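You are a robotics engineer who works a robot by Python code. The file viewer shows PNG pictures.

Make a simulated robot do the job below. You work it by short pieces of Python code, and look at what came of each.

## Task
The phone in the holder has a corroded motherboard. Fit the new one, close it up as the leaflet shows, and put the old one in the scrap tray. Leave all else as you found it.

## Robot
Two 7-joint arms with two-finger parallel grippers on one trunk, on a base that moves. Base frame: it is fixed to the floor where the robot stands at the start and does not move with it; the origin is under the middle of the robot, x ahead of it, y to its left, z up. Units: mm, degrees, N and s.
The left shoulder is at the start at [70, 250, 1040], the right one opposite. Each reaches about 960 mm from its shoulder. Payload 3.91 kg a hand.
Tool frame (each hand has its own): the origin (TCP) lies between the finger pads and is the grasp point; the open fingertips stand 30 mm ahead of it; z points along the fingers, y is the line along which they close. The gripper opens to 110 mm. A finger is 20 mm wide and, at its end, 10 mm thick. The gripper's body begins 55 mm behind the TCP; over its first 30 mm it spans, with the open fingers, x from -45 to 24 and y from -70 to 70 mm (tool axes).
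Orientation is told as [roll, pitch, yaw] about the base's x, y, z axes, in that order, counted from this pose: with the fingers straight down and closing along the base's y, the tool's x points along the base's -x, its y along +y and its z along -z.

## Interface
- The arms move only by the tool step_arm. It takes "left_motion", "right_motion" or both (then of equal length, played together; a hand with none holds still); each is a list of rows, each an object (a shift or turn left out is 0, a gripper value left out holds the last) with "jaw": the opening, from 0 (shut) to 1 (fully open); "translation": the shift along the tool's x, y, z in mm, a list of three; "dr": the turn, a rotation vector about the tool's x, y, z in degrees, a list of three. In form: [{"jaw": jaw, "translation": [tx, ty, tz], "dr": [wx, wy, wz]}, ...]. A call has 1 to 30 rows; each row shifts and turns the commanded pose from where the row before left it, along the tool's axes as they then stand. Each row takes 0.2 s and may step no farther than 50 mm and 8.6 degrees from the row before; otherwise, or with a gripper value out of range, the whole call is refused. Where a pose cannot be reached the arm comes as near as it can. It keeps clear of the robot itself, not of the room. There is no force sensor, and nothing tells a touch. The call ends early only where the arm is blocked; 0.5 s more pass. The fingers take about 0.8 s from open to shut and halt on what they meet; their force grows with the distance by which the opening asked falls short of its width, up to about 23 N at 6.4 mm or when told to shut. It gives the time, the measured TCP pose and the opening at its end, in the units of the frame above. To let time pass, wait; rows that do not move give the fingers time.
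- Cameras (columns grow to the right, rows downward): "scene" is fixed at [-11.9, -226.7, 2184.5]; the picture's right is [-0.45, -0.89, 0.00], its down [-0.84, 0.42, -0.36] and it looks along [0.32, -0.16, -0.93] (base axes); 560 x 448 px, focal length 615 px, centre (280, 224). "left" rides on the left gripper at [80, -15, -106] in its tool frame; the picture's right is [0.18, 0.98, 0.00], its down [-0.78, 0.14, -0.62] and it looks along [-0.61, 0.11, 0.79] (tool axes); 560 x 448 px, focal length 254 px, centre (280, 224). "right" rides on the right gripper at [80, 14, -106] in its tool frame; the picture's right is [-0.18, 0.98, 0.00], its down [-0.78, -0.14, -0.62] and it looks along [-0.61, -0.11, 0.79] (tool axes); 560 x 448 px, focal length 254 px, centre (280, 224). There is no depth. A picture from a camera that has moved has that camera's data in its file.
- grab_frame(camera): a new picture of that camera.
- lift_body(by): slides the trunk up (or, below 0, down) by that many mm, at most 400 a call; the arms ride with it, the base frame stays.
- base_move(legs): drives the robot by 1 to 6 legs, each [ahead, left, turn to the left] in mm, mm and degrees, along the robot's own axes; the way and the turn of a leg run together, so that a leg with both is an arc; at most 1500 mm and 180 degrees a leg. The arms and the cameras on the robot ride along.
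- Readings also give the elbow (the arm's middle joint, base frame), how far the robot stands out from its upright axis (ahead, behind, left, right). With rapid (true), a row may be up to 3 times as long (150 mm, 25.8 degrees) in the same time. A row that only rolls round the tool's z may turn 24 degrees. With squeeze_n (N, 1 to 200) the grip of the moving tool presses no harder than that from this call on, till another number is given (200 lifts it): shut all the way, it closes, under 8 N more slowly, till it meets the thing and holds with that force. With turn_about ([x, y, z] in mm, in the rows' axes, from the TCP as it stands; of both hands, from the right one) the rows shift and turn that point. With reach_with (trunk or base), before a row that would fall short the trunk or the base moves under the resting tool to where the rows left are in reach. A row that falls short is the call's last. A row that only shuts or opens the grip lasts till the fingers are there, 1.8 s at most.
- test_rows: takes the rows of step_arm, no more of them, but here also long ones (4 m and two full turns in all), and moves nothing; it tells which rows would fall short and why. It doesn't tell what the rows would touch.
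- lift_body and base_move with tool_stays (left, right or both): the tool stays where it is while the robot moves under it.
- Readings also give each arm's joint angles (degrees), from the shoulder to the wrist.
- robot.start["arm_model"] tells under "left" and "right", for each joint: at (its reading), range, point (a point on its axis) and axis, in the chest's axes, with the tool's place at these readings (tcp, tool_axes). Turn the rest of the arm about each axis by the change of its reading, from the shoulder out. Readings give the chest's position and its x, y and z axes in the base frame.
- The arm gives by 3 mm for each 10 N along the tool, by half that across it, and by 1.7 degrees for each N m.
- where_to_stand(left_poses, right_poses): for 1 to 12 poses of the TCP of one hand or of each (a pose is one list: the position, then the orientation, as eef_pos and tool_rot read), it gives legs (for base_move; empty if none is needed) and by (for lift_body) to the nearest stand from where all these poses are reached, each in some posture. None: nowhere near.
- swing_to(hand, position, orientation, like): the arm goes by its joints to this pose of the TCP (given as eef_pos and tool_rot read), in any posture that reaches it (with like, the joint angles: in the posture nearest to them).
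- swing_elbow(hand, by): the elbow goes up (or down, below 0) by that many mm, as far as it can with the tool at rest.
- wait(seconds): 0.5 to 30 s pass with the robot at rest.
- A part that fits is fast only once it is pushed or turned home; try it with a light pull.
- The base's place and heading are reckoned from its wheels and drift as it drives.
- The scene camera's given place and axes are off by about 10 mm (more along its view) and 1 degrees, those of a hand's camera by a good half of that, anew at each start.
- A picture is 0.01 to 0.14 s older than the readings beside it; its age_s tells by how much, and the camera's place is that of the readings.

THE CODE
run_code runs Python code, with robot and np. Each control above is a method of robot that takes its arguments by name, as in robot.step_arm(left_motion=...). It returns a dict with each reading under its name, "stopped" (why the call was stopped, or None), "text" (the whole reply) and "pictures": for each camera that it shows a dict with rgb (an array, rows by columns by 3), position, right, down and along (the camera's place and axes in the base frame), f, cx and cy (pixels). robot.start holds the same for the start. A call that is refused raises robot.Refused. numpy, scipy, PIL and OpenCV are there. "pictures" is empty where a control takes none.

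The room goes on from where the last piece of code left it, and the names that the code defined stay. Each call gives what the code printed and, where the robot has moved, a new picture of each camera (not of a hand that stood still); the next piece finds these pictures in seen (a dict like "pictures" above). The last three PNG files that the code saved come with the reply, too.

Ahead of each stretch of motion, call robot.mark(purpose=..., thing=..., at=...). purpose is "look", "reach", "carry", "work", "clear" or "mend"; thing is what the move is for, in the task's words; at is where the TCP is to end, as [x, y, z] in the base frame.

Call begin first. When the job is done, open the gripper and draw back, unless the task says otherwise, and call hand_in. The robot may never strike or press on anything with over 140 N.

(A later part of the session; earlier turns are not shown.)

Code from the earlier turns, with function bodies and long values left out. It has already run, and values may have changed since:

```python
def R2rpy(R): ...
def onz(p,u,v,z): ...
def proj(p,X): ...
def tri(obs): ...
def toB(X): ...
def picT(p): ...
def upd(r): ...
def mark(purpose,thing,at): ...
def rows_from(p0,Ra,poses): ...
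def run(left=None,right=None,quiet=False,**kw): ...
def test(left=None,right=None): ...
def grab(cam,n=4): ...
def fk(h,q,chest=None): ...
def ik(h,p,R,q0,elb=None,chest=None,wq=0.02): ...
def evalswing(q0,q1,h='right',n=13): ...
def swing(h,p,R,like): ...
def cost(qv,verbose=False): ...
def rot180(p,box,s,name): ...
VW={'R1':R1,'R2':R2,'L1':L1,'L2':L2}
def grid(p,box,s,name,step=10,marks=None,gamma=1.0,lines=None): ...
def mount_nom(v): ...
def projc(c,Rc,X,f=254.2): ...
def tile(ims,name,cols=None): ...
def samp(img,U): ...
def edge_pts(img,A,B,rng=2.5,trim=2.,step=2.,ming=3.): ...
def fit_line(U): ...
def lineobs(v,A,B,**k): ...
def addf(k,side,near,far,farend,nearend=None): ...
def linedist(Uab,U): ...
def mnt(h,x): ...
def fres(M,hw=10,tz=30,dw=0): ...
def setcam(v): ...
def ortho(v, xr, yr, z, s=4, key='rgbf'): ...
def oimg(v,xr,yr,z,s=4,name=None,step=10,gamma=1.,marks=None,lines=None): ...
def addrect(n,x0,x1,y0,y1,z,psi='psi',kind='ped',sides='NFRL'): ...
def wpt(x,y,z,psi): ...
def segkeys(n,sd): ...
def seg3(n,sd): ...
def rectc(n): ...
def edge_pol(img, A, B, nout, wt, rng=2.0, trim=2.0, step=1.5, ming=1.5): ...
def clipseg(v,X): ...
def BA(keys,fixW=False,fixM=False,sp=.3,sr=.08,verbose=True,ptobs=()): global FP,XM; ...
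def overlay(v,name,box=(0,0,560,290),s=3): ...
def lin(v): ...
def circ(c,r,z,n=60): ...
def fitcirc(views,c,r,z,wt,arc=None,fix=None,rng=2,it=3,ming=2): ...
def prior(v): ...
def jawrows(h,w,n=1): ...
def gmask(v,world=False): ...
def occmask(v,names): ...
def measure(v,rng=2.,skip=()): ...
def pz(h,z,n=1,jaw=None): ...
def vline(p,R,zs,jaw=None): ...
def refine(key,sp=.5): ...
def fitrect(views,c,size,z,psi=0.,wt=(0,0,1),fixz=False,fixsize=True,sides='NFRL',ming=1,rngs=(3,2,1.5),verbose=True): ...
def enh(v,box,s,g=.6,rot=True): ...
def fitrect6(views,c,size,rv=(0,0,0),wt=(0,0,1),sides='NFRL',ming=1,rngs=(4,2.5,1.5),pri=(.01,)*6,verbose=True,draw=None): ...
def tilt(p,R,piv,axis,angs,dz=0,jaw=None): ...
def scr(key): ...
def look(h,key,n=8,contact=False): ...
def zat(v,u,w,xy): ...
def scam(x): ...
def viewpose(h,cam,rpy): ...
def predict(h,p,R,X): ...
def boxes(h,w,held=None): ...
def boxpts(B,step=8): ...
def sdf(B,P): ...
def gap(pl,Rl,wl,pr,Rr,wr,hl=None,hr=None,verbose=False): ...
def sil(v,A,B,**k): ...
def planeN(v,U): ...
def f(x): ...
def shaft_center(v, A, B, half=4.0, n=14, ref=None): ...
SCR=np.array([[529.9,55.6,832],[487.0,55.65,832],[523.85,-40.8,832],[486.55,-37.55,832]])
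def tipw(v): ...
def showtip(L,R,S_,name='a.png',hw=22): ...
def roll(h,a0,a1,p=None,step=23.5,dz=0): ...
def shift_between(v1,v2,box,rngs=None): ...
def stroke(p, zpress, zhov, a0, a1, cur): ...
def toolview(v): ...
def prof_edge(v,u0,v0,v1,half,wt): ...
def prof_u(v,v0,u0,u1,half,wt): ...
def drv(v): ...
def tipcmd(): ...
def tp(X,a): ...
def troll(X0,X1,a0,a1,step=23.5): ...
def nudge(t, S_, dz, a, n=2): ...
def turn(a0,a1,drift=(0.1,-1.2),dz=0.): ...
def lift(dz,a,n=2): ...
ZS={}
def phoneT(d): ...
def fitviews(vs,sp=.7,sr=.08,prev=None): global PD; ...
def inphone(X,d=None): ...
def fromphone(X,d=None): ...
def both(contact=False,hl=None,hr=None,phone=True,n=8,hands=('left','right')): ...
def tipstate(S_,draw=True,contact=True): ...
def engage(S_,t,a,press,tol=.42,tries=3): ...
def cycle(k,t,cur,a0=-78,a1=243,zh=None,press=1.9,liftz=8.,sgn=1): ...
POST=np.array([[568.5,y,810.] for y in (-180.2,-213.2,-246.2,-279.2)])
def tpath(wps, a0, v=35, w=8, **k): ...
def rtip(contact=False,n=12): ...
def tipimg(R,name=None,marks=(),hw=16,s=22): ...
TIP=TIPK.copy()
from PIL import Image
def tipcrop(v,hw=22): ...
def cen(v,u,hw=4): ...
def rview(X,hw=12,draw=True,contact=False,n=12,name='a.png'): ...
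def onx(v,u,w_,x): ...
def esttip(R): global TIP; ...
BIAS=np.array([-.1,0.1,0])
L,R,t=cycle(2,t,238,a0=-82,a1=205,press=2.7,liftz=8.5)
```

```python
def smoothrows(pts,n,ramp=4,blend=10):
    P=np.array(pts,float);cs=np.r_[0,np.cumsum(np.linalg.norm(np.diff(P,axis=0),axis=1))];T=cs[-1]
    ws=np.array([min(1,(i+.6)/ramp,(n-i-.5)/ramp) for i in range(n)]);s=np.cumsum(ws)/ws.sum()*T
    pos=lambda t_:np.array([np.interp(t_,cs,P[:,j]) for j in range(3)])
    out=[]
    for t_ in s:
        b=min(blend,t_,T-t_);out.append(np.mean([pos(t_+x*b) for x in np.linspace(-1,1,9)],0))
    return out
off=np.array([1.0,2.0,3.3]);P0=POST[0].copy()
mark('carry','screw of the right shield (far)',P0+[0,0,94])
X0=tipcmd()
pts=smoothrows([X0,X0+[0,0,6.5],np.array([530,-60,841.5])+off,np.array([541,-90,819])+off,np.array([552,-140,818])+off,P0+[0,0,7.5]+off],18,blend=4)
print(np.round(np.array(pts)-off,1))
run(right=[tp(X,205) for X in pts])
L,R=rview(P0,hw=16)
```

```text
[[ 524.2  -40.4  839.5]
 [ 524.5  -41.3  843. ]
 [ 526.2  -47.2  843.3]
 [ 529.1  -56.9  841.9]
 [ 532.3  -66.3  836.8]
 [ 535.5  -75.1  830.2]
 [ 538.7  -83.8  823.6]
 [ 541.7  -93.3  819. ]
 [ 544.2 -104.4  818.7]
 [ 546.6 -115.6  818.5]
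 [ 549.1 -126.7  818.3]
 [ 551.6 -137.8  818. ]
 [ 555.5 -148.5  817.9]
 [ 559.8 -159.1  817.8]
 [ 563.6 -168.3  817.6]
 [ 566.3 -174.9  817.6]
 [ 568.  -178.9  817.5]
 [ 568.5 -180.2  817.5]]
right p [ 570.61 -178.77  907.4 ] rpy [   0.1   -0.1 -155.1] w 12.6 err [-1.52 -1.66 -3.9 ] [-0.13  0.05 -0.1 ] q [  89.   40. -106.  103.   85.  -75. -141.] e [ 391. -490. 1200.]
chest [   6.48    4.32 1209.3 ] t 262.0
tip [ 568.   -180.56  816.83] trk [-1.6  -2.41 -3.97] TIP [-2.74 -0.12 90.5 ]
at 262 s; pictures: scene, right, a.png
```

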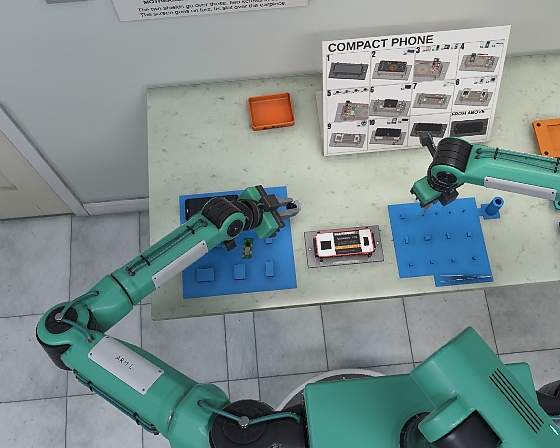

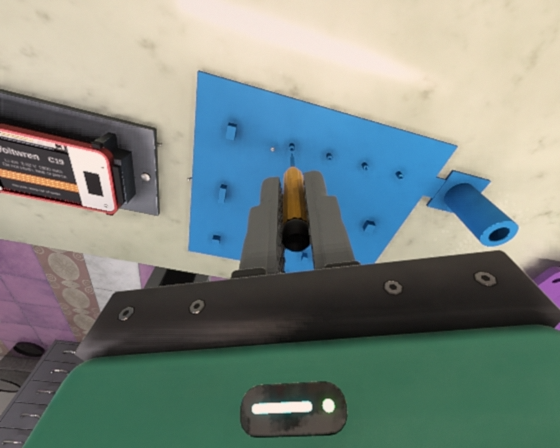

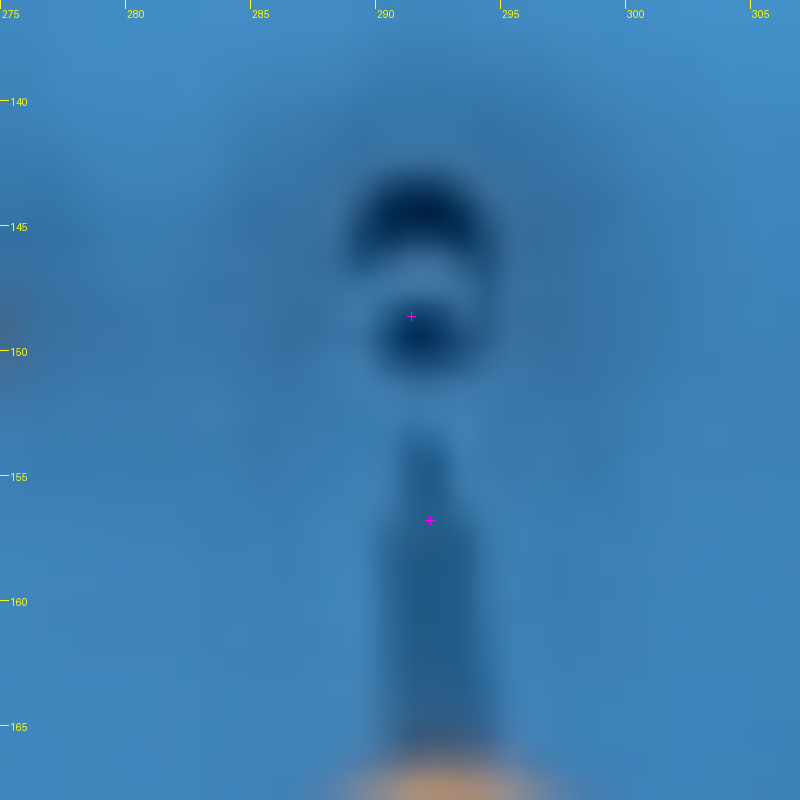

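```python
RC0=R
c=cen(R,(272.5,149),4);print(c)
for z in (803.5,804.2,805,806.5): 
    X=onz(R,*c,z);print(X,np.linalg.norm(np.r_[X[:2],816]-SCR[2]))
hw=10;u=c
tile([grid(R,(int(u[0]-hw),int(u[1]-hw),int(u[0]+hw),int(u[1]+hw)),800/(2*hw),None,5,gamma=1.),oimg(R,(500,590),(-185,-95),804,s=800/90)],'a.png')
```

```text
[[ -1  -2  -2  -4  -3  -4  -8 -10 -10]
 [  2   0  -2  -7 -10  -8  -9  -9  -8]
 [  3   0  -1   7  14   4  -7 -11  -9]
 [  3  -1   8  44  69  38  -4 -13 -10]
 [  3   0  18  54  53  26  -6 -13  -9]
 [  5   1   8  35  53  28   0  -9  -7]
 [  6   4   2  10  22   8  -4  -5  -4]
 [  8   7   6   5   5   2  -1  -1  -1]
 [  8   7   7   7   7   6   4   3   1]]
(np.float64(272.14955778900156), np.float64(149.7386143767062))
[ 560.97 -165.56  803.5 ] 130.5954769706149
[ 561.25 -165.51  804.2 ] 130.63454099770956
[ 561.57 -165.47  805.  ] 130.6799237342067
[ 562.17 -165.37  806.5 ] 130.76713572688038
at 262 s; pictures: a.png
```

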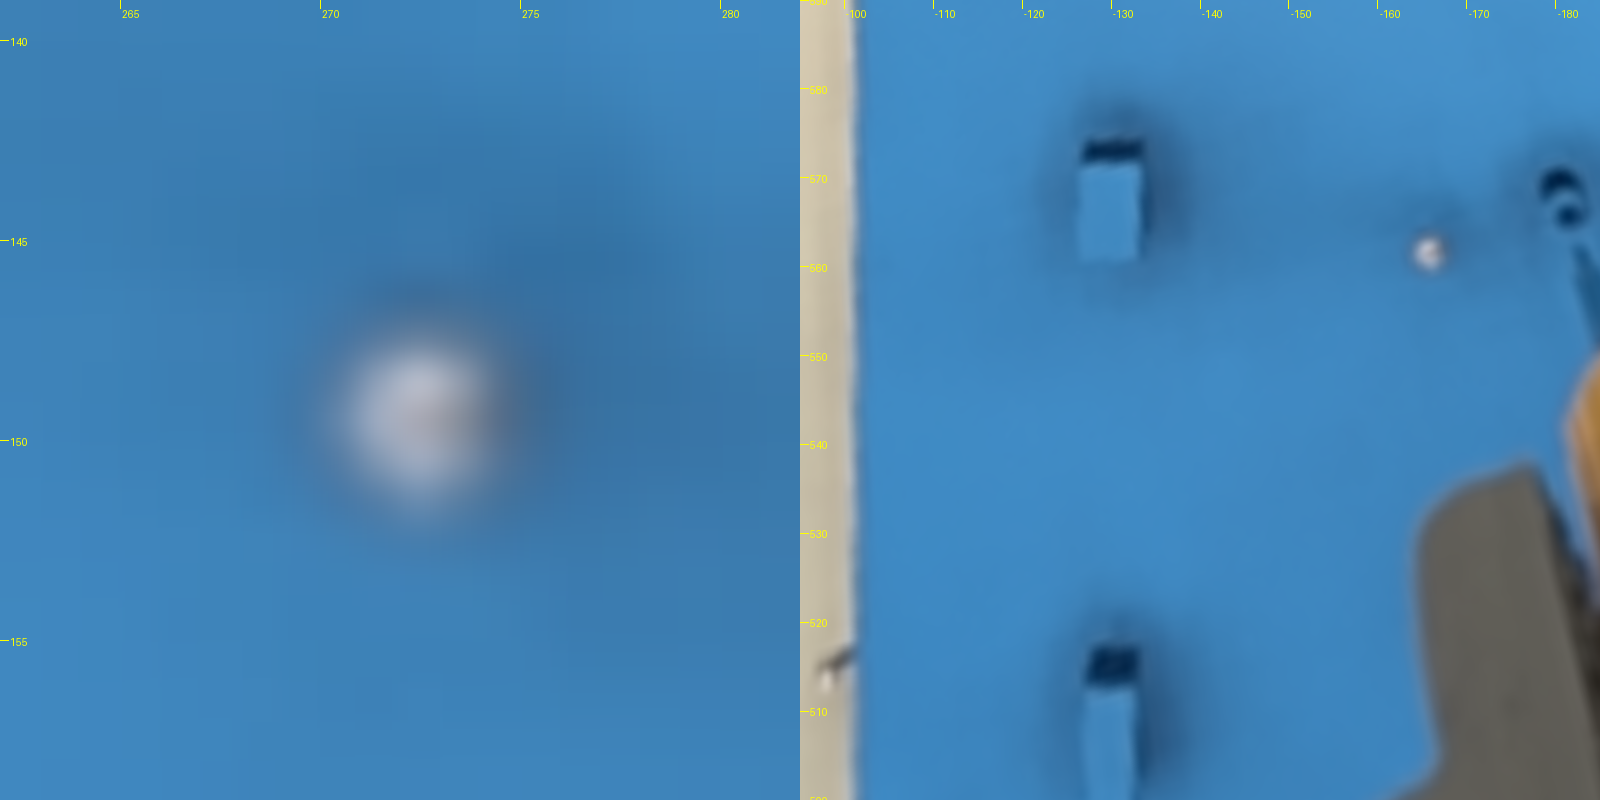

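```python
SC_UP=np.array([562.2,-165.4,806.6])
k=3;SCR[3]=np.array([486.7,-37.75,830.4]);S_=SCR[3].copy()
mark('reach','screw of the right shield (near)',S_+[0,0,94])
off=np.array([.7,2.0,3.4])
Xh=fromphone(S_)+BIAS+[0,0,3.5]+off
X0=tipcmd()
rows=tpath([(X0+[-10,20,22],185),(Xh+[8,-20,12],135),(Xh+[0,0,5],118),(Xh+[0,0,2],112)],205,v=25,w=8.4,blend=10)
rows+=troll(Xh+[0,0,2],Xh,112,-76)
print(len(rows));test(right=rows)
run(right=rows)
L,R,t=tipstate(S_,contact=False)
```

```text
21
every row is in reach
right p [484.88 -33.81 923.  ] rpy [  0.2  -0.2 -76.1] w 12.6 err [-2.33 -0.85 -4.8 ] [-0.15 -0.24 -0.1 ] q [  85.   25. -100.  111.   81.  -81.  163.] e [ 442. -398. 1177.]
chest [   5.9     5.28 1213.2 ] t 266.7
tip [486.63 -37.21 832.52] off [-0.07  0.54  2.12] trk [-0.74 -1.26 -4.78] TIP [-2.99 -0.12] phone [0.11 0.18 0.34] q7 163.1
at 267 s; pictures: scene, right, a.png
```

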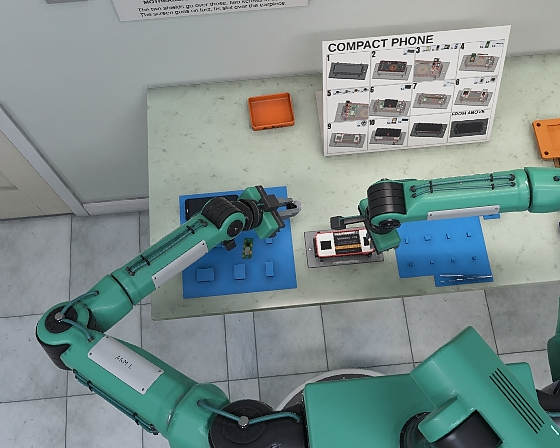

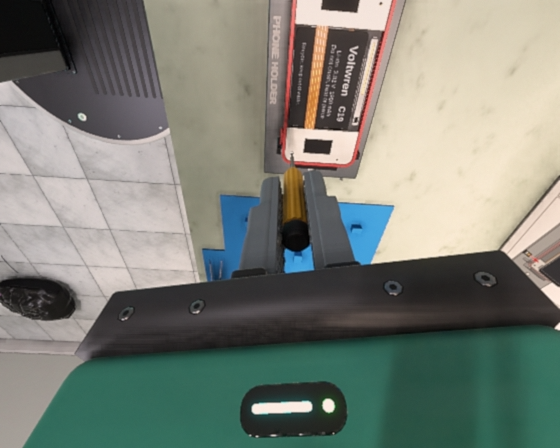

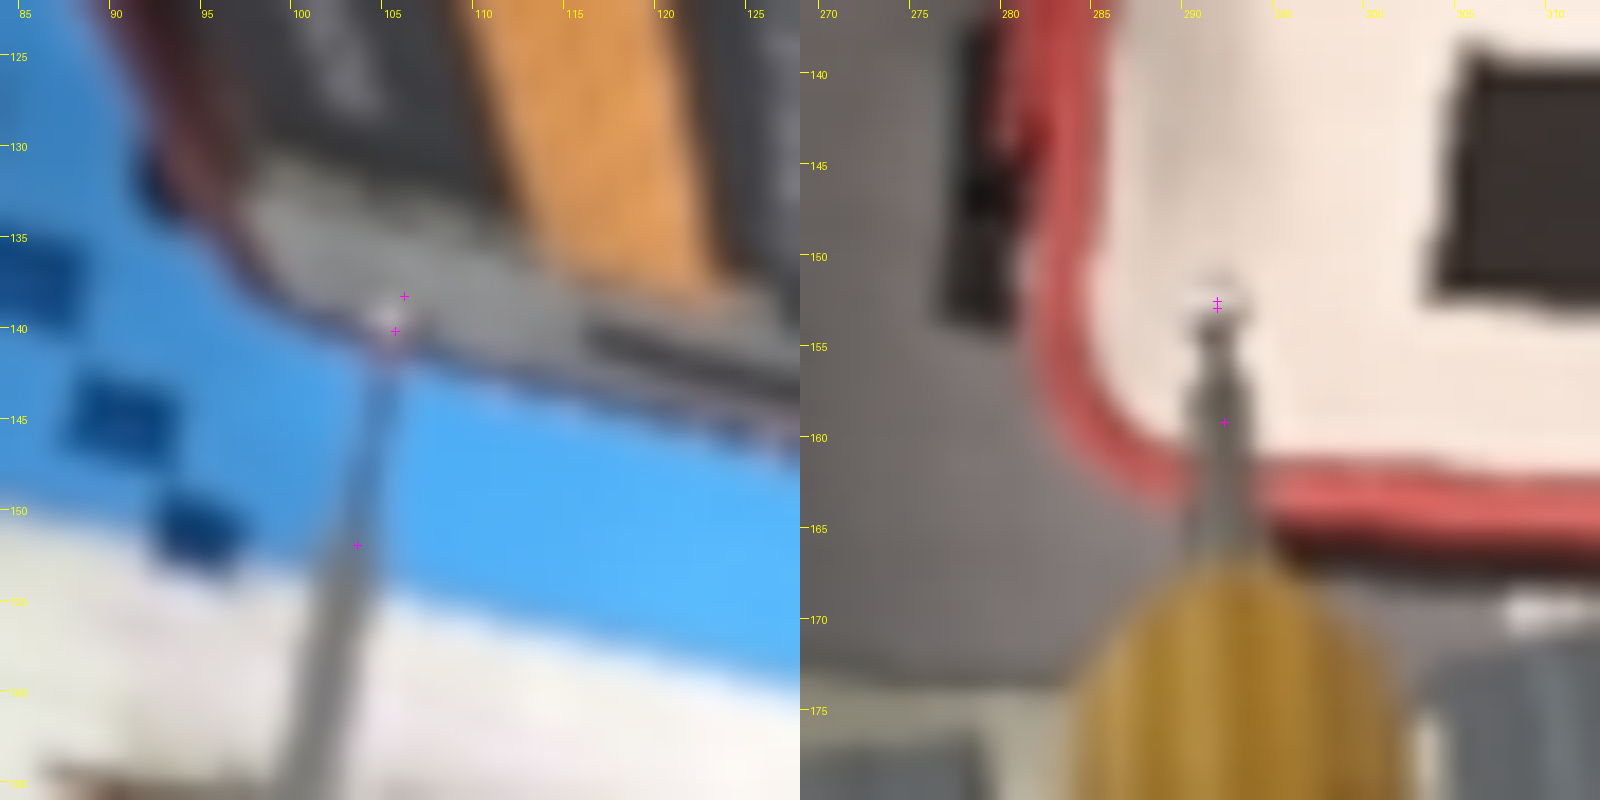

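```python
mark('work','screw of the right shield (near)',S_+[0,0,90.5])
ZS[3]=830.4;BIAS=np.array([0.,0.,0])
L,R,t=cycle(3,t,-76,a0=-76,a1=243,press=2.7,liftz=7.5)
L,R,t=cycle(3,t,243,a0=-76,a1=243,press=2.7,liftz=7.5)
print(ZS)
```

```text
tip [487.21 -38.35 830.2 ] off [ 0.51 -0.6  -0.2 ] trk [-0.2  -1.89 -2.28] TIP [-3.   -0.12] phone [0.08 0.16 0.39] q7 162.8
tip [486.63 -37.96 830.05] off [-0.07 -0.21 -0.35] trk [-0.73 -1.63 -2.73] TIP [-3.07 -0.12] phone [ 0.14 -0.05  0.35] q7 -156.1
   z 830.20 -> 830.05 in
tip [486.54 -38.31 835.18] off [-0.16 -0.56  4.78] trk [-0.94 -1.86 -5.1 ] TIP [-2.99 -0.12] phone [0.12 0.13 0.29] q7 -155.9
tip [485.75 -37.24 832.33] off [-0.95  0.51  2.28] trk [-1.87 -1.33 -5.62] TIP [-3.15 -0.12] phone [0.11 0.02 0.36] q7 163.1
tip [487.26 -37.75 832.8 ] off [0.56 0.   2.75] trk [-1.28 -1.37 -4.87] TIP [-3.09 -0.12] phone [0.11 0.03 0.38] q7 162.8
tip [486.71 -37.95 829.97] off [ 0.01 -0.2  -0.08] trk [-1.32 -1.48 -2.25] TIP [-3.19 -0.12] phone [0.08 0.02 0.38] q7 163.4
tip [486.92 -37.48 830.23] off [0.22 0.27 0.18] trk [-0.99 -1.13 -2.29] TIP [-3.31 -0.12] phone [ 0.11 -0.18  0.42] q7 -155.7
   z 829.97 -> 830.23 in
tip [487.18 -38.42 834.77] off [ 0.48 -0.67  4.72] trk [-0.85 -1.91 -5.26] TIP [-3.23 -0.12] phone [0.09 0.02 0.35] q7 -155.5
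{0: np.float64(832.9502479073906), 1: np.float64(832.0267835375399), 2: np.float64(831.3686014259162), 3: np.float64(830.2268051648375)}
at 280 s; pictures: scene, right, a.png
```

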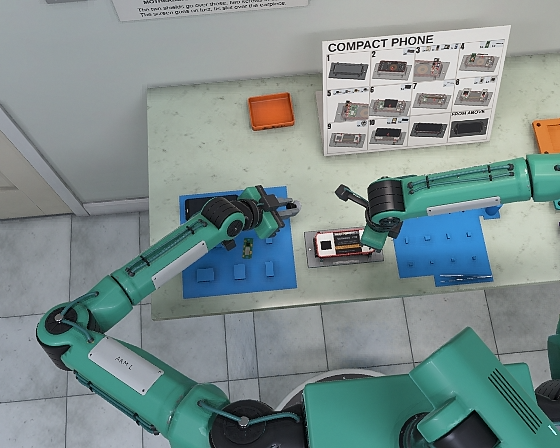

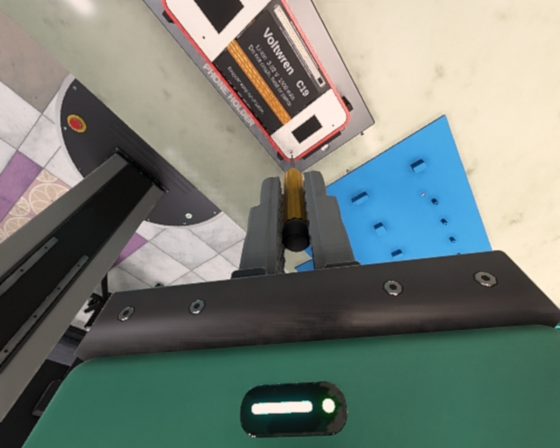

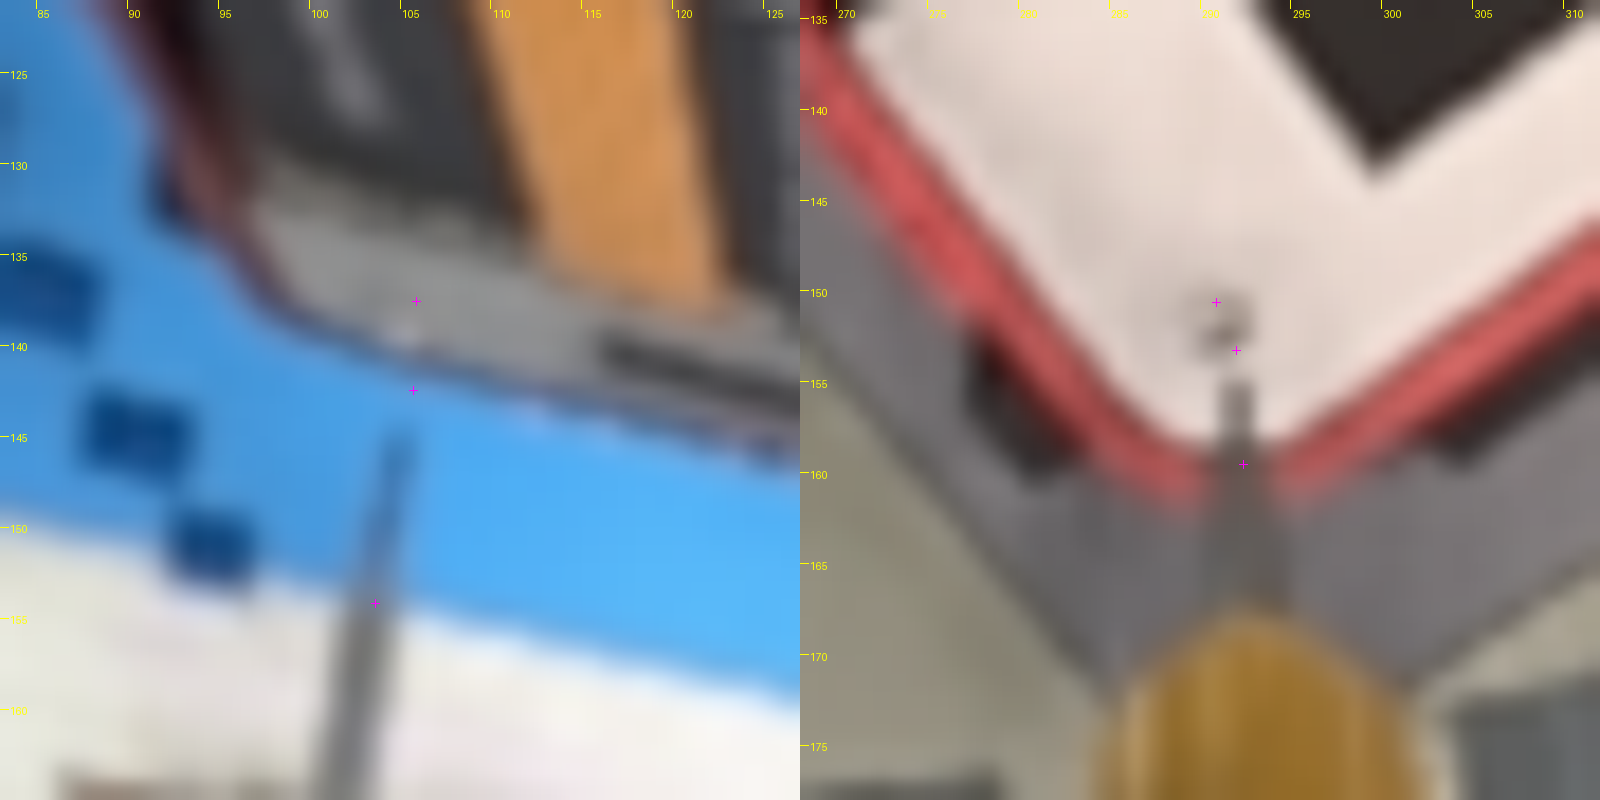

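```python
d=drv(R);print(d)
xs=-(d['sh']-153.24)/1.25*102/93.5;xc=-(d['cone']-164.09)/1.34*102/70;print(xs,xc)
# profile of the shaft in the side view
def shaftprof(L,R,zs):
    out=[]
    for z in zs:
        X=R['H'][0]+R['H'][1]@np.array([TIP[0]*(z+11.5)/102,TIP[1],z]);u=proj(L,X)
        from scipy.ndimage import map_coordinates as mc
        us=u[0]+np.linspace(-6,6,25);g=mc(L['rgbf'].mean(2),[np.full(25,u[1]-.5),us-.5],order=1)
        bg=np.interp(us,[us[0],us[-1]],[g[:3].mean(),g[-3:].mean()]);w_=bg-g
        out.append((z,round(w_.sum()*.5,1),round((w_*(us-u[0])).sum()/w_.sum(),2)))
    return out
print(shaftprof(L,R,np.arange(78,92,1.)))
ks=[k_ for k_ in VW if k_.startswith('L')][-40:];print(ks)
```

```text
{'capfar': np.float64(251.90696149719233), 'capnear': np.float64(217.56754044177845), 'cone': np.float64(167.05751565931388), 'sh': np.float64(155.18725172357932), 'ushaft': np.float64(292.06483076488763)}
-1.6994196860328554 -3.226936004797604
[(np.float64(78.0), np.float64(184.6), np.float64(-0.53)), (np.float64(79.0), np.float64(198.8), np.float64(-0.34)), (np.float64(80.0), np.float64(145.2), np.float64(-0.81)), (np.float64(81.0), np.float64(76.1), np.float64(-1.38)), (np.float64(82.0), np.float64(64.9), np.float64(-1.46)), (np.float64(83.0), np.float64(74.8), np.float64(-1.29)), (np.float64(84.0), np.float64(65.2), np.float64(-1.28)), (np.float64(85.0), np.float64(57.9), np.float64(-1.25)), (np.float64(86.0), np.float64(62.1), np.float64(-0.97)), (np.float64(87.0), np.float64(60.2), np.float64(-0.87)), (np.float64(88.0), np.float64(44.0), np.float64(-0.85)), (np.float64(89.0), np.float64(2.6), np.float64(-7.21)), (np.float64(90.0), np.float64(-59.3), np.float64(-0.5)), (np.float64(91.0), np.float64(2.0), np.float64(65.42))]
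['L99', 'L100', 'L101', 'L102', 'L103', 'L104', 'L105', 'L106', 'L107', 'L108', 'L109', 'L110', 'L111', 'L112', 'L113', 'L114', 'L115', 'L116', 'L117', 'L118', 'L119', 'L120', 'L121', 'L122', 'L123', 'L124', 'L125', 'L126', 'L127', 'L128', 'L129', 'L130', 'L131', 'L132', 'L133', 'L134', 'L135', 'L136', 'L137', 'L138']
at 280 s; pictures: none, as the robot has not moved
```

```python
for i in range(2):
    L,R,t=cycle(3,t,243,a0=-76,a1=243,press=2.7,liftz=7.5)
print(ZS)
```

```text
tip [487.01 -37.78 833.04] off [ 0.31 -0.03  2.81] trk [-0.56 -1.79 -5.24] TIP [-3.3  -0.12] phone [0.05 0.12 0.4 ] q7 163.3
tip [485.84 -37.72 830.87] off [-0.86  0.03  0.64] trk [-1.42 -1.85 -1.9 ] TIP [-3.36 -0.12] phone [ 0.07 -0.04  0.39] q7 163.2
tip [486.79 -37.47 830.16] off [ 0.09  0.28 -0.06] trk [-1.78 -1.58 -2.6 ] TIP [-3.39 -0.12] phone [ 0.06 -0.09  0.39] q7 162.8
tip [487.07 -36.76 830.35] off [0.37 0.99 0.13] trk [-1.52 -0.73 -2.72] TIP [-3.39 -0.12] phone [0.1  0.03 0.34] q7 -155.5
   z 830.16 -> 830.35 OUT
tip [487.91 -37.61 834.74] off [1.21 0.14 4.52] trk [-0.65 -1.53 -5.83] TIP [-3.4  -0.12] phone [0.1  0.07 0.36] q7 -155.7
tip [486.16 -37.   834.15] off [-0.54  0.75  4.3 ] trk [-1.2  -0.88 -4.33] TIP [-3.43 -0.12] phone [ 0.08 -0.05  0.39] q7 163.3
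tip [486.51 -38.15 832.02] off [-0.19 -0.4   2.17] trk [-1.37 -1.22 -4.16] TIP [-3.47 -0.12] phone [ 0.1  -0.01  0.39] q7 163.1
tip [486.74 -38.01 830.85] off [ 0.04 -0.26  0.99] trk [-1.36 -1.52 -0.47] TIP [-3.47 -0.12] phone [ 0.05 -0.05  0.42] q7 163.2
tip [486.48 -36.53 831.03] off [-0.22  1.22  1.17] trk [-1.62  0.06 -0.59] TIP [-3.53 -0.12] phone [ 0.11 -0.04  0.33] q7 -155.9
   z 830.85 -> 831.03 OUT
tip [487.24 -37.88 833.81] off [ 0.54 -0.13  3.95] trk [-0.93 -1.35 -5.31] TIP [-3.38 -0.12] phone [0.11 0.03 0.32] q7 -155.6
{0: np.float64(832.9502479073906), 1: np.float64(832.0267835375399), 2: np.float64(831.3686014259162), 3: np.float64(830.5284883715294)}
at 298 s; pictures: scene, a.png
```

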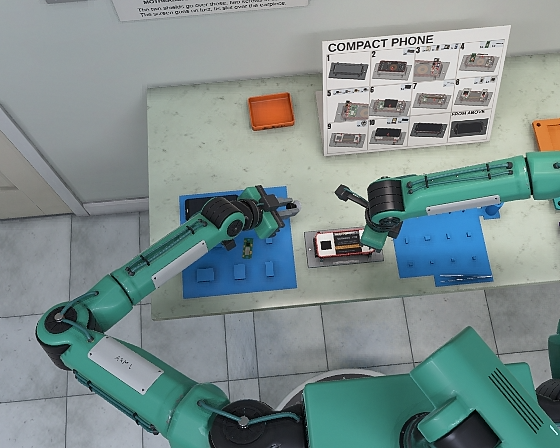

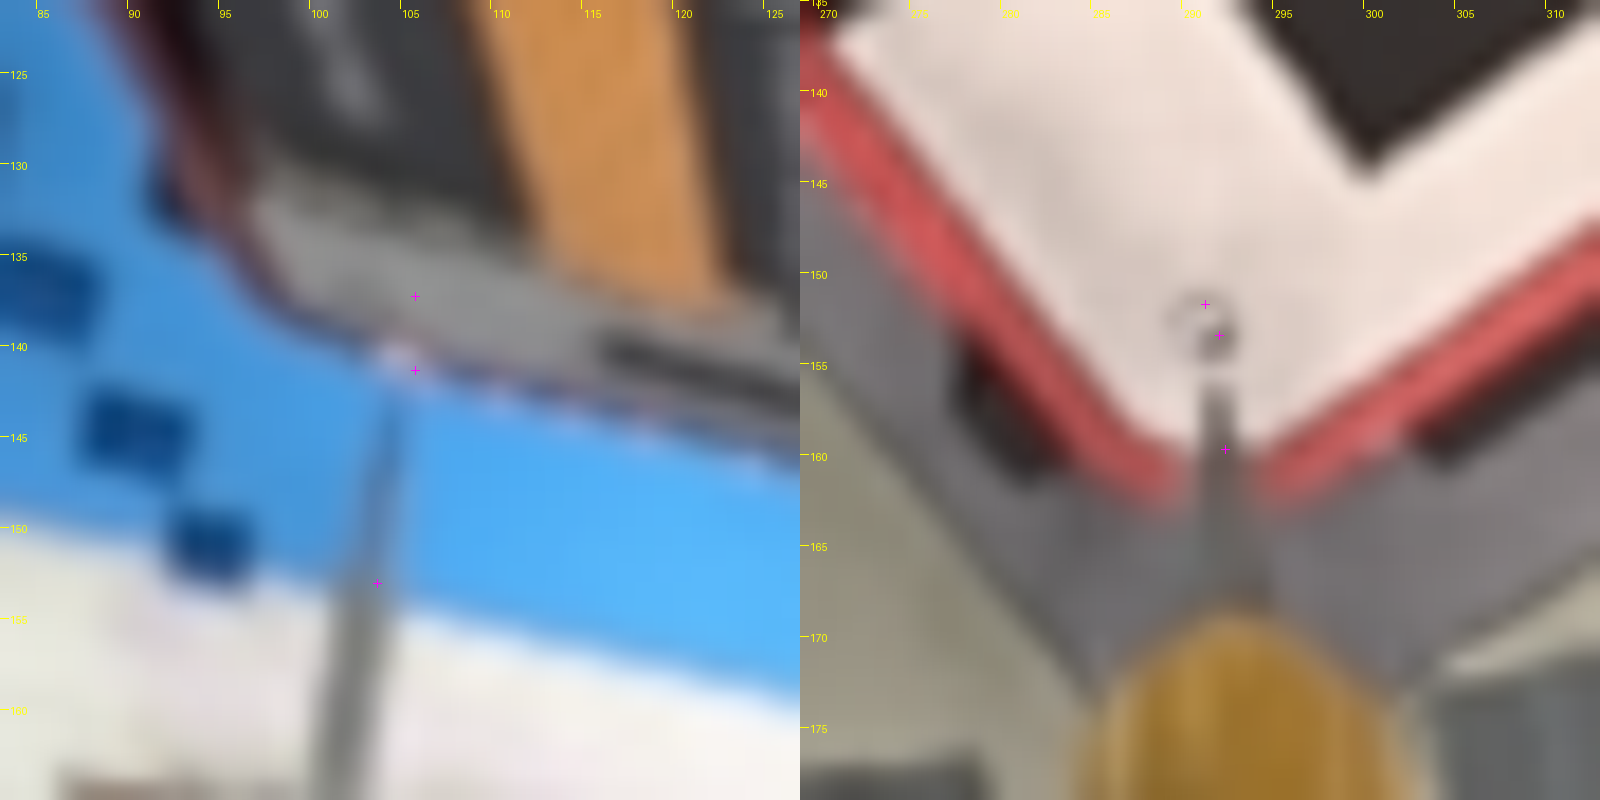

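```python
def esttip(R,verbose=False):
    global TIP
    c0=164.09-TIP[0]*1.34*70/102
    cone=prof_edge(R,292.3,c0-4,c0+4.5,1.5,[1,0,-1]);x=-(cone-164.09)/1.34*102/70
    if verbose: print(cone,x)
    if abs(x-TIP[0])<1.8: TIP=np.array([x,-.12,90.5])
    return TIP
for k_ in [k_ for k_ in VW if k_.startswith('R')][-24:]:
    v=VW[k_];print(k_,np.round(prof_edge(v,292.3,162,173,1.5,[1,0,-1]),2),np.round(prof_edge(v,294.5,212,226,3,[-.6,-.4,0]),2),np.round(prof_edge(v,296,244,256,3,[.3,.4,.3]),2),np.round(R2rpy(v['tR'])[2]))
```

```text
R125 167.09 219.35 251.52 -82.0
R126 167.13 219.3 251.52 -82.0
R127 167.2 217.4 251.58 -155.0
R128 167.1 217.39 251.59 -155.0
R129 166.93 217.41 251.71 -155.0
R130 167.3 217.9 251.72 -76.0
R131 167.33 217.64 251.79 -76.0
R132 167.67 219.66 251.81 -117.0
R133 167.54 219.71 251.79 -117.0
R134 167.83 219.3 251.72 -76.0
R135 167.76 217.69 251.7 -76.0
R136 167.87 219.29 251.61 -76.0
R137 168.47 219.74 251.88 -117.0
R138 168.31 217.57 251.91 -117.0
R139 168.59 219.57 251.88 -76.0
R140 168.63 219.52 251.86 -76.0
R141 168.59 219.5 251.53 -76.0
R142 169.18 220.02 252.25 -117.0
R143 169.17 217.78 252.26 -117.0
R144 169.29 218.01 252.0 -76.0
R145 169.31 218.01 252.02 -76.0
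R146 169.32 218.0 252.02 -76.0
R147 169.37 220.36 252.39 -117.0
R148 169.31 220.38 252.39 -117.0
at 298 s; pictures: none, as the robot has not moved
```

```python
def esttip(R,verbose=False):
    global TIP
    c0=164.09-(TIP[0]-.7)*1.34*70/102
    cone=prof_edge(R,292.3,c0-4,c0+4.5,1.5,[1,0,-1]);x=-(cone-164.09)/1.34*102/70+.7
    if verbose: print(cone,x)
    if abs(x-TIP[0])<1.8: TIP=np.array([x,-.12,89.7])
    return TIP
TIP=np.array([-5.,-.12,89.7])
L,R,t=tipstate(S_,contact=False,draw=False)
ZS[3]=831.6
L,R,t=cycle(3,t,243,a0=-76,a1=205,press=2.5,liftz=8.5)
print(ZS)
```

```text
tip [486.5  -39.32 834.61] off [-0.2  -1.57  4.21] trk [-0.93 -1.35 -5.31] TIP [-5.   -0.12] phone [0.11 0.03 0.32] q7 -155.6
Traceback (most recent call last):
  File "code128", line 11, in <module>
    L,R,t=cycle(3,t,243,a0=-76,a1=205,press=2.5,liftz=8.5)
          ~~~~~^^^^^^^^^^^^^^^^^^^^^^^^^^^^^^^^^^^^^^^^^^^
  File "code84", line 19, in cycle
    run(right=troll(X0,Xh,cur,a0),quiet=True);L,R,t=tipstate(S_,draw=False,contact=False)
    ~~~^^^^^^^^^^^^^^^^^^^^^^^^^^^^^^^^^^^^^^
  File "code6", line 63, in run
    r=upd(robot.step_arm(**a,**kw)); LOG.append(r)
          ~~~~~~~~~~~~~~^^^^^^^^^^
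Refused: row 9 steps farther than a row can; nothing moved
at 298 s; pictures: scene
```

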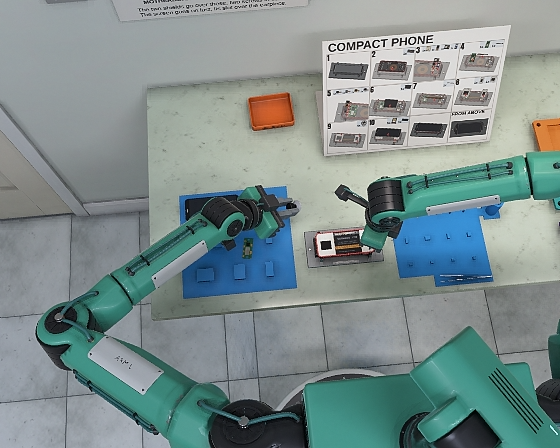

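```python
def rstep(): return min(23.5,np.degrees(1.65/max(np.hypot(*TIP[:2]),.1)))
def troll(X0,X1,a0,a1,step=None):
    step=step or rstep()
    n=int(np.ceil(abs(a1-a0)/step));return [tp(np.array(X0)+(np.array(X1)-np.array(X0))*(i+1)/n,a0+(a1-a0)*(i+1)/n) for i in range(n)]
def turn(a0,a1,drift=(0,0),dz=0.):
    X0=tipcmd();run(right=troll(X0,X0+[drift[0],drift[1],dz],a0,a1),quiet=True)
L,R,t=cycle(3,t,243,a0=-76,a1=205,press=2.5,liftz=8.5)
print(ZS)
```

```text
tip [486.74 -38.23 834.81] off [ 0.04 -0.48  3.21] trk [-0.88 -1.6  -4.9 ] TIP [-5.31 -0.12] phone [ 0.14 -0.02  0.39] q7 163.6
tip [486.83 -38.17 831.58] off [ 0.13 -0.42 -0.02] trk [-0.84 -2.1  -2.42] TIP [-5.35 -0.12] phone [ 0.1  -0.16  0.35] q7 164.0
tip [486.29 -37.77 831.88] off [-0.41 -0.02  0.28] trk [-1.22 -1.08 -2.42] TIP [-5.54 -0.12] phone [0.21 0.34 0.24] q7 -118.5
   z 831.58 -> 831.88 in
tip [486.62 -38.33 838.25] off [-0.08 -0.58  6.65] trk [-0.93 -1.65 -4.54] TIP [-5.52 -0.12] phone [0.22 0.33 0.21] q7 -118.3
{0: np.float64(832.9502479073906), 1: np.float64(832.0267835375399), 2: np.float64(831.3686014259162), 3: np.float64(831.8789032784154)}
at 308 s; pictures: scene, right, a.png
```

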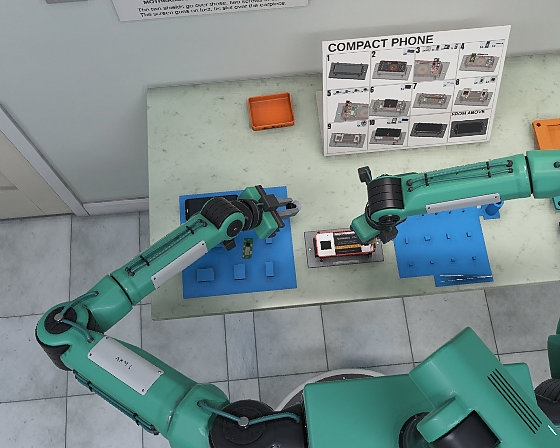

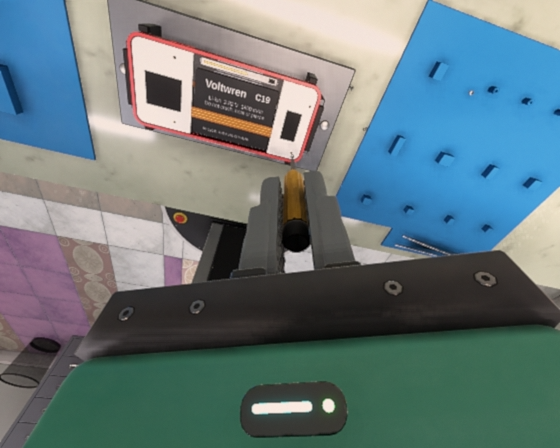

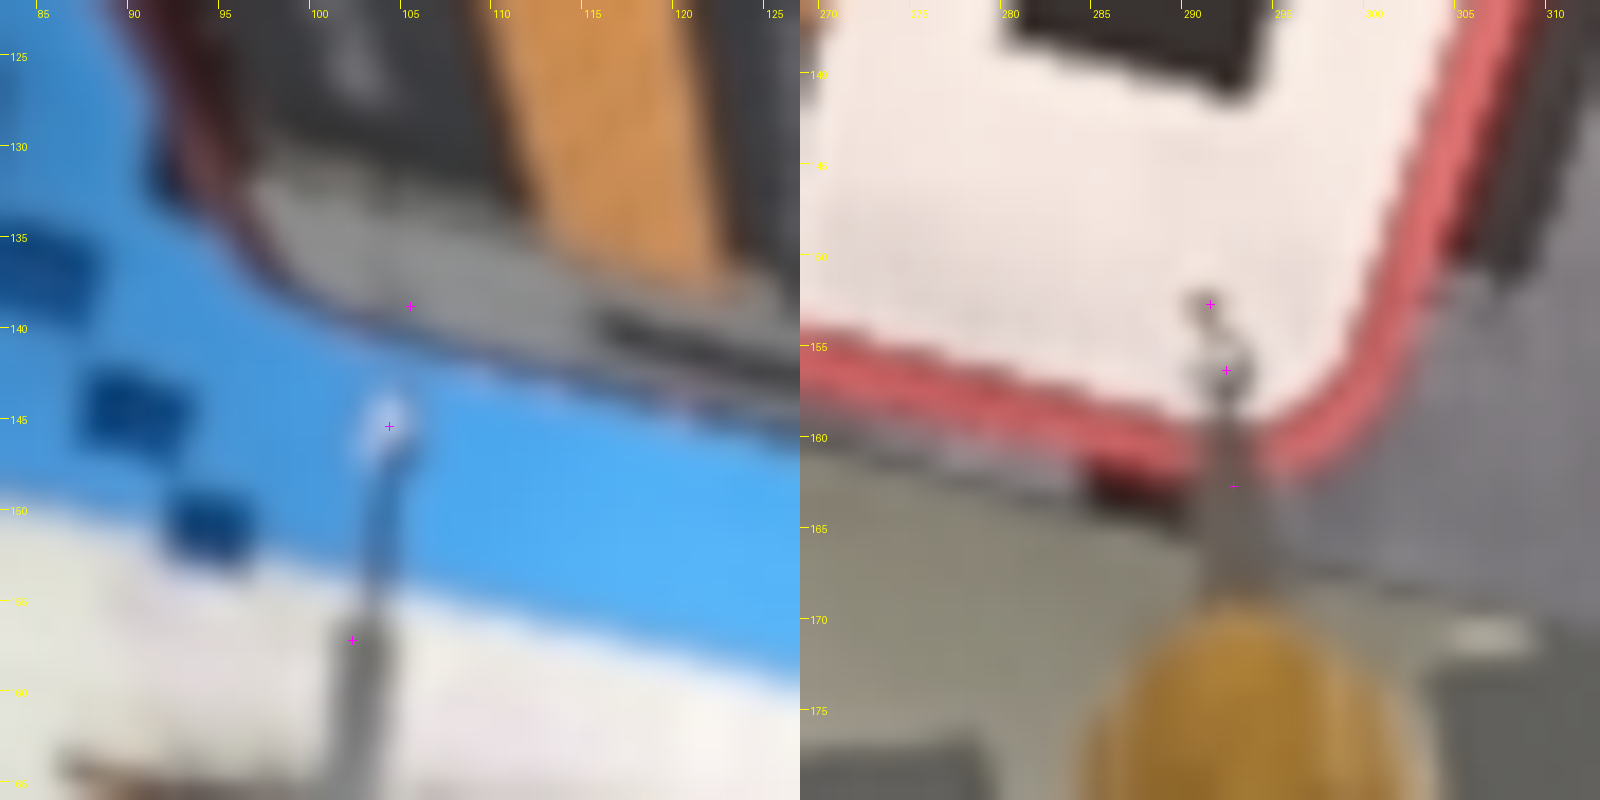

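```python
off=np.array([1.2,1.8,4.2])
mark('carry','screw of the right shield (near)',[540,-160,899])
X0=tipcmd();print(X0-tipw(R))
way=[X0,X0+[0,0,4.5],np.array([497,-60,842.5])+off,np.array([519,-84,814])+off,np.array([530,-112,810.5])+off,np.array([536,-144,809.3])+off]
pts=smoothrows(way,13,ramp=2.5,blend=5)
e=np.array([540,-160,809.3])+off
pts=pts[:-1]+[way[-1]+(e-way[-1])*s_ for s_ in np.linspace(0.05,1,7)]
print(np.round(np.array(pts)-off,1))
run(right=[tp(X,205) for X in pts])
L,R=rview([538,-152,806],hw=20)
```

```text
[0.93 1.65 4.54]
[[ 486.9  -38.5  841.4]
 [ 489.6  -44.2  842.9]
 [ 494.9  -55.6  842.6]
 [ 500.9  -64.3  837.4]
 [ 507.4  -71.3  829.1]
 [ 513.8  -78.3  820.8]
 [ 519.8  -86.3  814. ]
 [ 524.4  -97.8  812.3]
 [ 528.9 -109.5  810.8]
 [ 531.8 -121.7  810.1]
 [ 534.1 -134.1  809.7]
 [ 535.5 -141.5  809.4]
 [ 536.2 -144.8  809.3]
 [ 536.8 -147.3  809.3]
 [ 537.5 -149.9  809.3]
 [ 538.1 -152.4  809.3]
 [ 538.7 -154.9  809.3]
 [ 539.4 -157.5  809.3]
 [ 540.  -160.   809.3]]
right p [ 544.13 -157.9   899.3 ] rpy [   0.3   -0.2 -155.1] w 12.8 err [-2.13 -1.93 -3.9 ] [-0.36  0.05 -0.1 ] q [  96.   36. -116.  107.   88.  -67. -135.] e [ 404. -467. 1239.]
chest [   5.96    3.16 1209.3 ] t 312.2
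tip [ 539.72 -160.38  809.37] trk [-1.58 -2.23 -4.13] TIP [-5.41 -0.12 89.7 ]
at 312 s; pictures: scene, right, a.png
```

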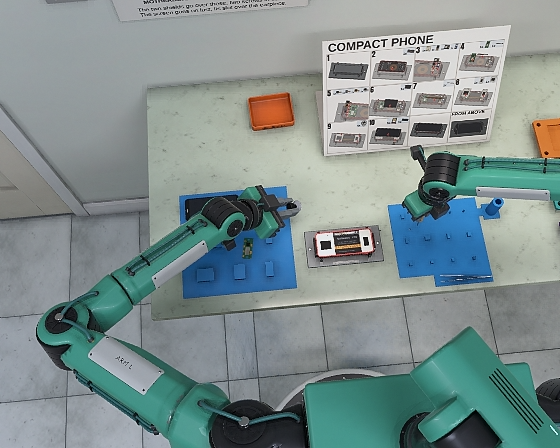

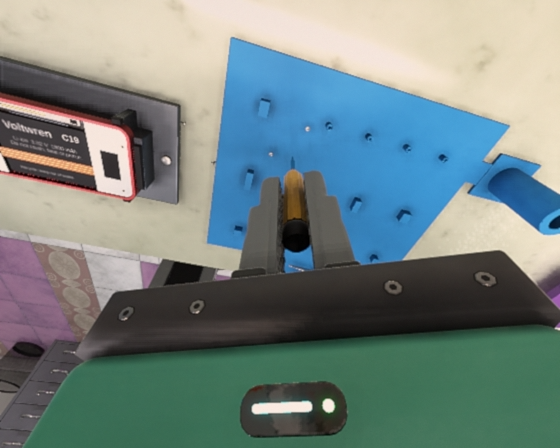

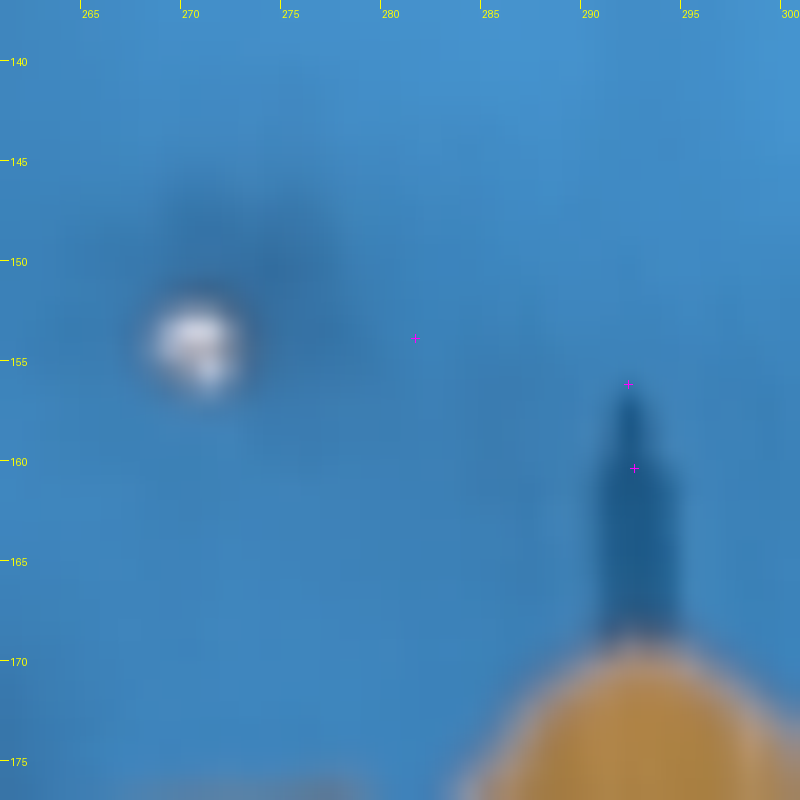

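```python
RD0=R
c=cen(R,(270.8,154.2),4);SD_UP=onz(R,*c,806.6);print(SD_UP,np.linalg.norm(SD_UP+[0,0,2]-SCR[3]))
c2=cen(R,(307.5,129),4);print(onz(R,*c2,806.6))
c1=cen(RC0,(272.5,149),4)
print(tri([(RC0,*c1),(R,*c2)]))
# best stored views of the tweezers
Tw=np.array([404,-250,806.]);cand=[]
for k_,v in VW.items():
    d=Tw-v['position']
    if d@v['along']>0:
        u=proj(v,Tw)
        if 20<u[0]<540 and 10<u[1]<255: cand.append((round(np.linalg.norm(d)),k_,np.round(u)))
print(sorted(cand,key=lambda c:c[0])[:14])
```

```text
[[  0  -2  -3  -6  -9 -10 -11 -11 -13]
 [  1  -1  -4  -9 -12 -15 -16 -13 -12]
 [  1  -2  -3   9  23  17  -8 -15 -12]
 [  0  -3   9  51  87  80  21 -13 -12]
 [  2  -1  15  49  59  60  18 -10 -10]
 [  3   1   4  15  36  65  24  -8  -8]
 [  4   4   2   2  14  28   7  -6  -4]
 [  5   5   5   5   6   6   4   0   0]
 [  5   5   6   7   6   7   7   3   1]]
[ 535.51 -143.45  806.6 ] 118.44565379607161
[[ 0 -1 -3 -7 -8 -7 -6 -3 -3]
 [ 0 -3 -5  8 21 13 -2 -5 -3]
 [-2 -5  9 52 80 57 15 -4 -4]
 [-4 -2 34 85 87 56 21  0 -4]
 [-3 -2 32 75 59 31 15  2 -2]
 [ 1 -2 17 61 72 46 15  1  1]
 [ 4  1  3 21 32 21  6  3  3]
 [ 4  3  3  6  7  6  5  5  4]
 [ 4  4  6  9 10  9  8  8  7]]
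[ 562.23 -165.64  806.6 ]
[[ -1  -2  -2  -4  -3  -4  -8 -10 -10]
 [  2   0  -2  -7 -10  -8  -9  -9  -8]
 [  3   0  -1   7  14   4  -7 -11  -9]
 [  3  -1   8  44  69  38  -4 -13 -10]
 [  3   0  18  54  53  26  -6 -13  -9]
 [  5   1   8  35  53  28   0  -9  -7]
 [  6   4   2  10  22   8  -4  -5  -4]
 [  8   7   6   5   5   2  -1  -1  -1]
 [  8   7   7   7   7   6   4   3   1]]
(array([ 562.68, -165.35,  807.93]), [0.08, 0.08])
[(278, 'R74', array([528.,  91.])), (279, 'RP2', array([527.,  90.])), (364, 'R152', array([442., 254.])), (368, 'R153', array([438., 250.])), (369, 'R101', array([418., 254.])), (370, 'cB1', array([417., 253.])), (425, 'R99', array([530., 251.])), (428, 'R100', array([526., 247.])), (543, 'L28', array([ 57., 139.])), (543, 'LP2', array([ 57., 139.])), (543, 'L99', array([ 58., 140.])), (543, 'L114', array([ 58., 141.])), (543, 'L118', array([ 58., 139.])), (543, 'L129', array([ 57., 139.]))]
at 312 s; pictures: none, as the robot has not moved
```

```python
SC_UP=np.array([562.3,-165.5,806.8]);SD_UP=np.array([535.6,-143.45,806.8])
v=VW['R74'];u=proj(v,Tw);print(u)
grid(v,(470,30,560,150),8,'a.png',10)
stR=picT(robot.start['pictures']['right']);print(proj(stR,Tw))
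grid(stR,(165,140,295,205),11,'b.png',10)
ims=[oimg(VW[k_],(380,430),(-325,-180),804,s=10) for k_ in ('R74','R152','R101')]
im=Image.new('RGB',(1450,1500));[im.paste(i_,(0,500*j)) for j,i_ in enumerate(ims)];im.save('c.png')
```

```text
[528.05  91.48]
[224.92 178.61]
at 312 s; pictures: a.png, b.png, c.png
```

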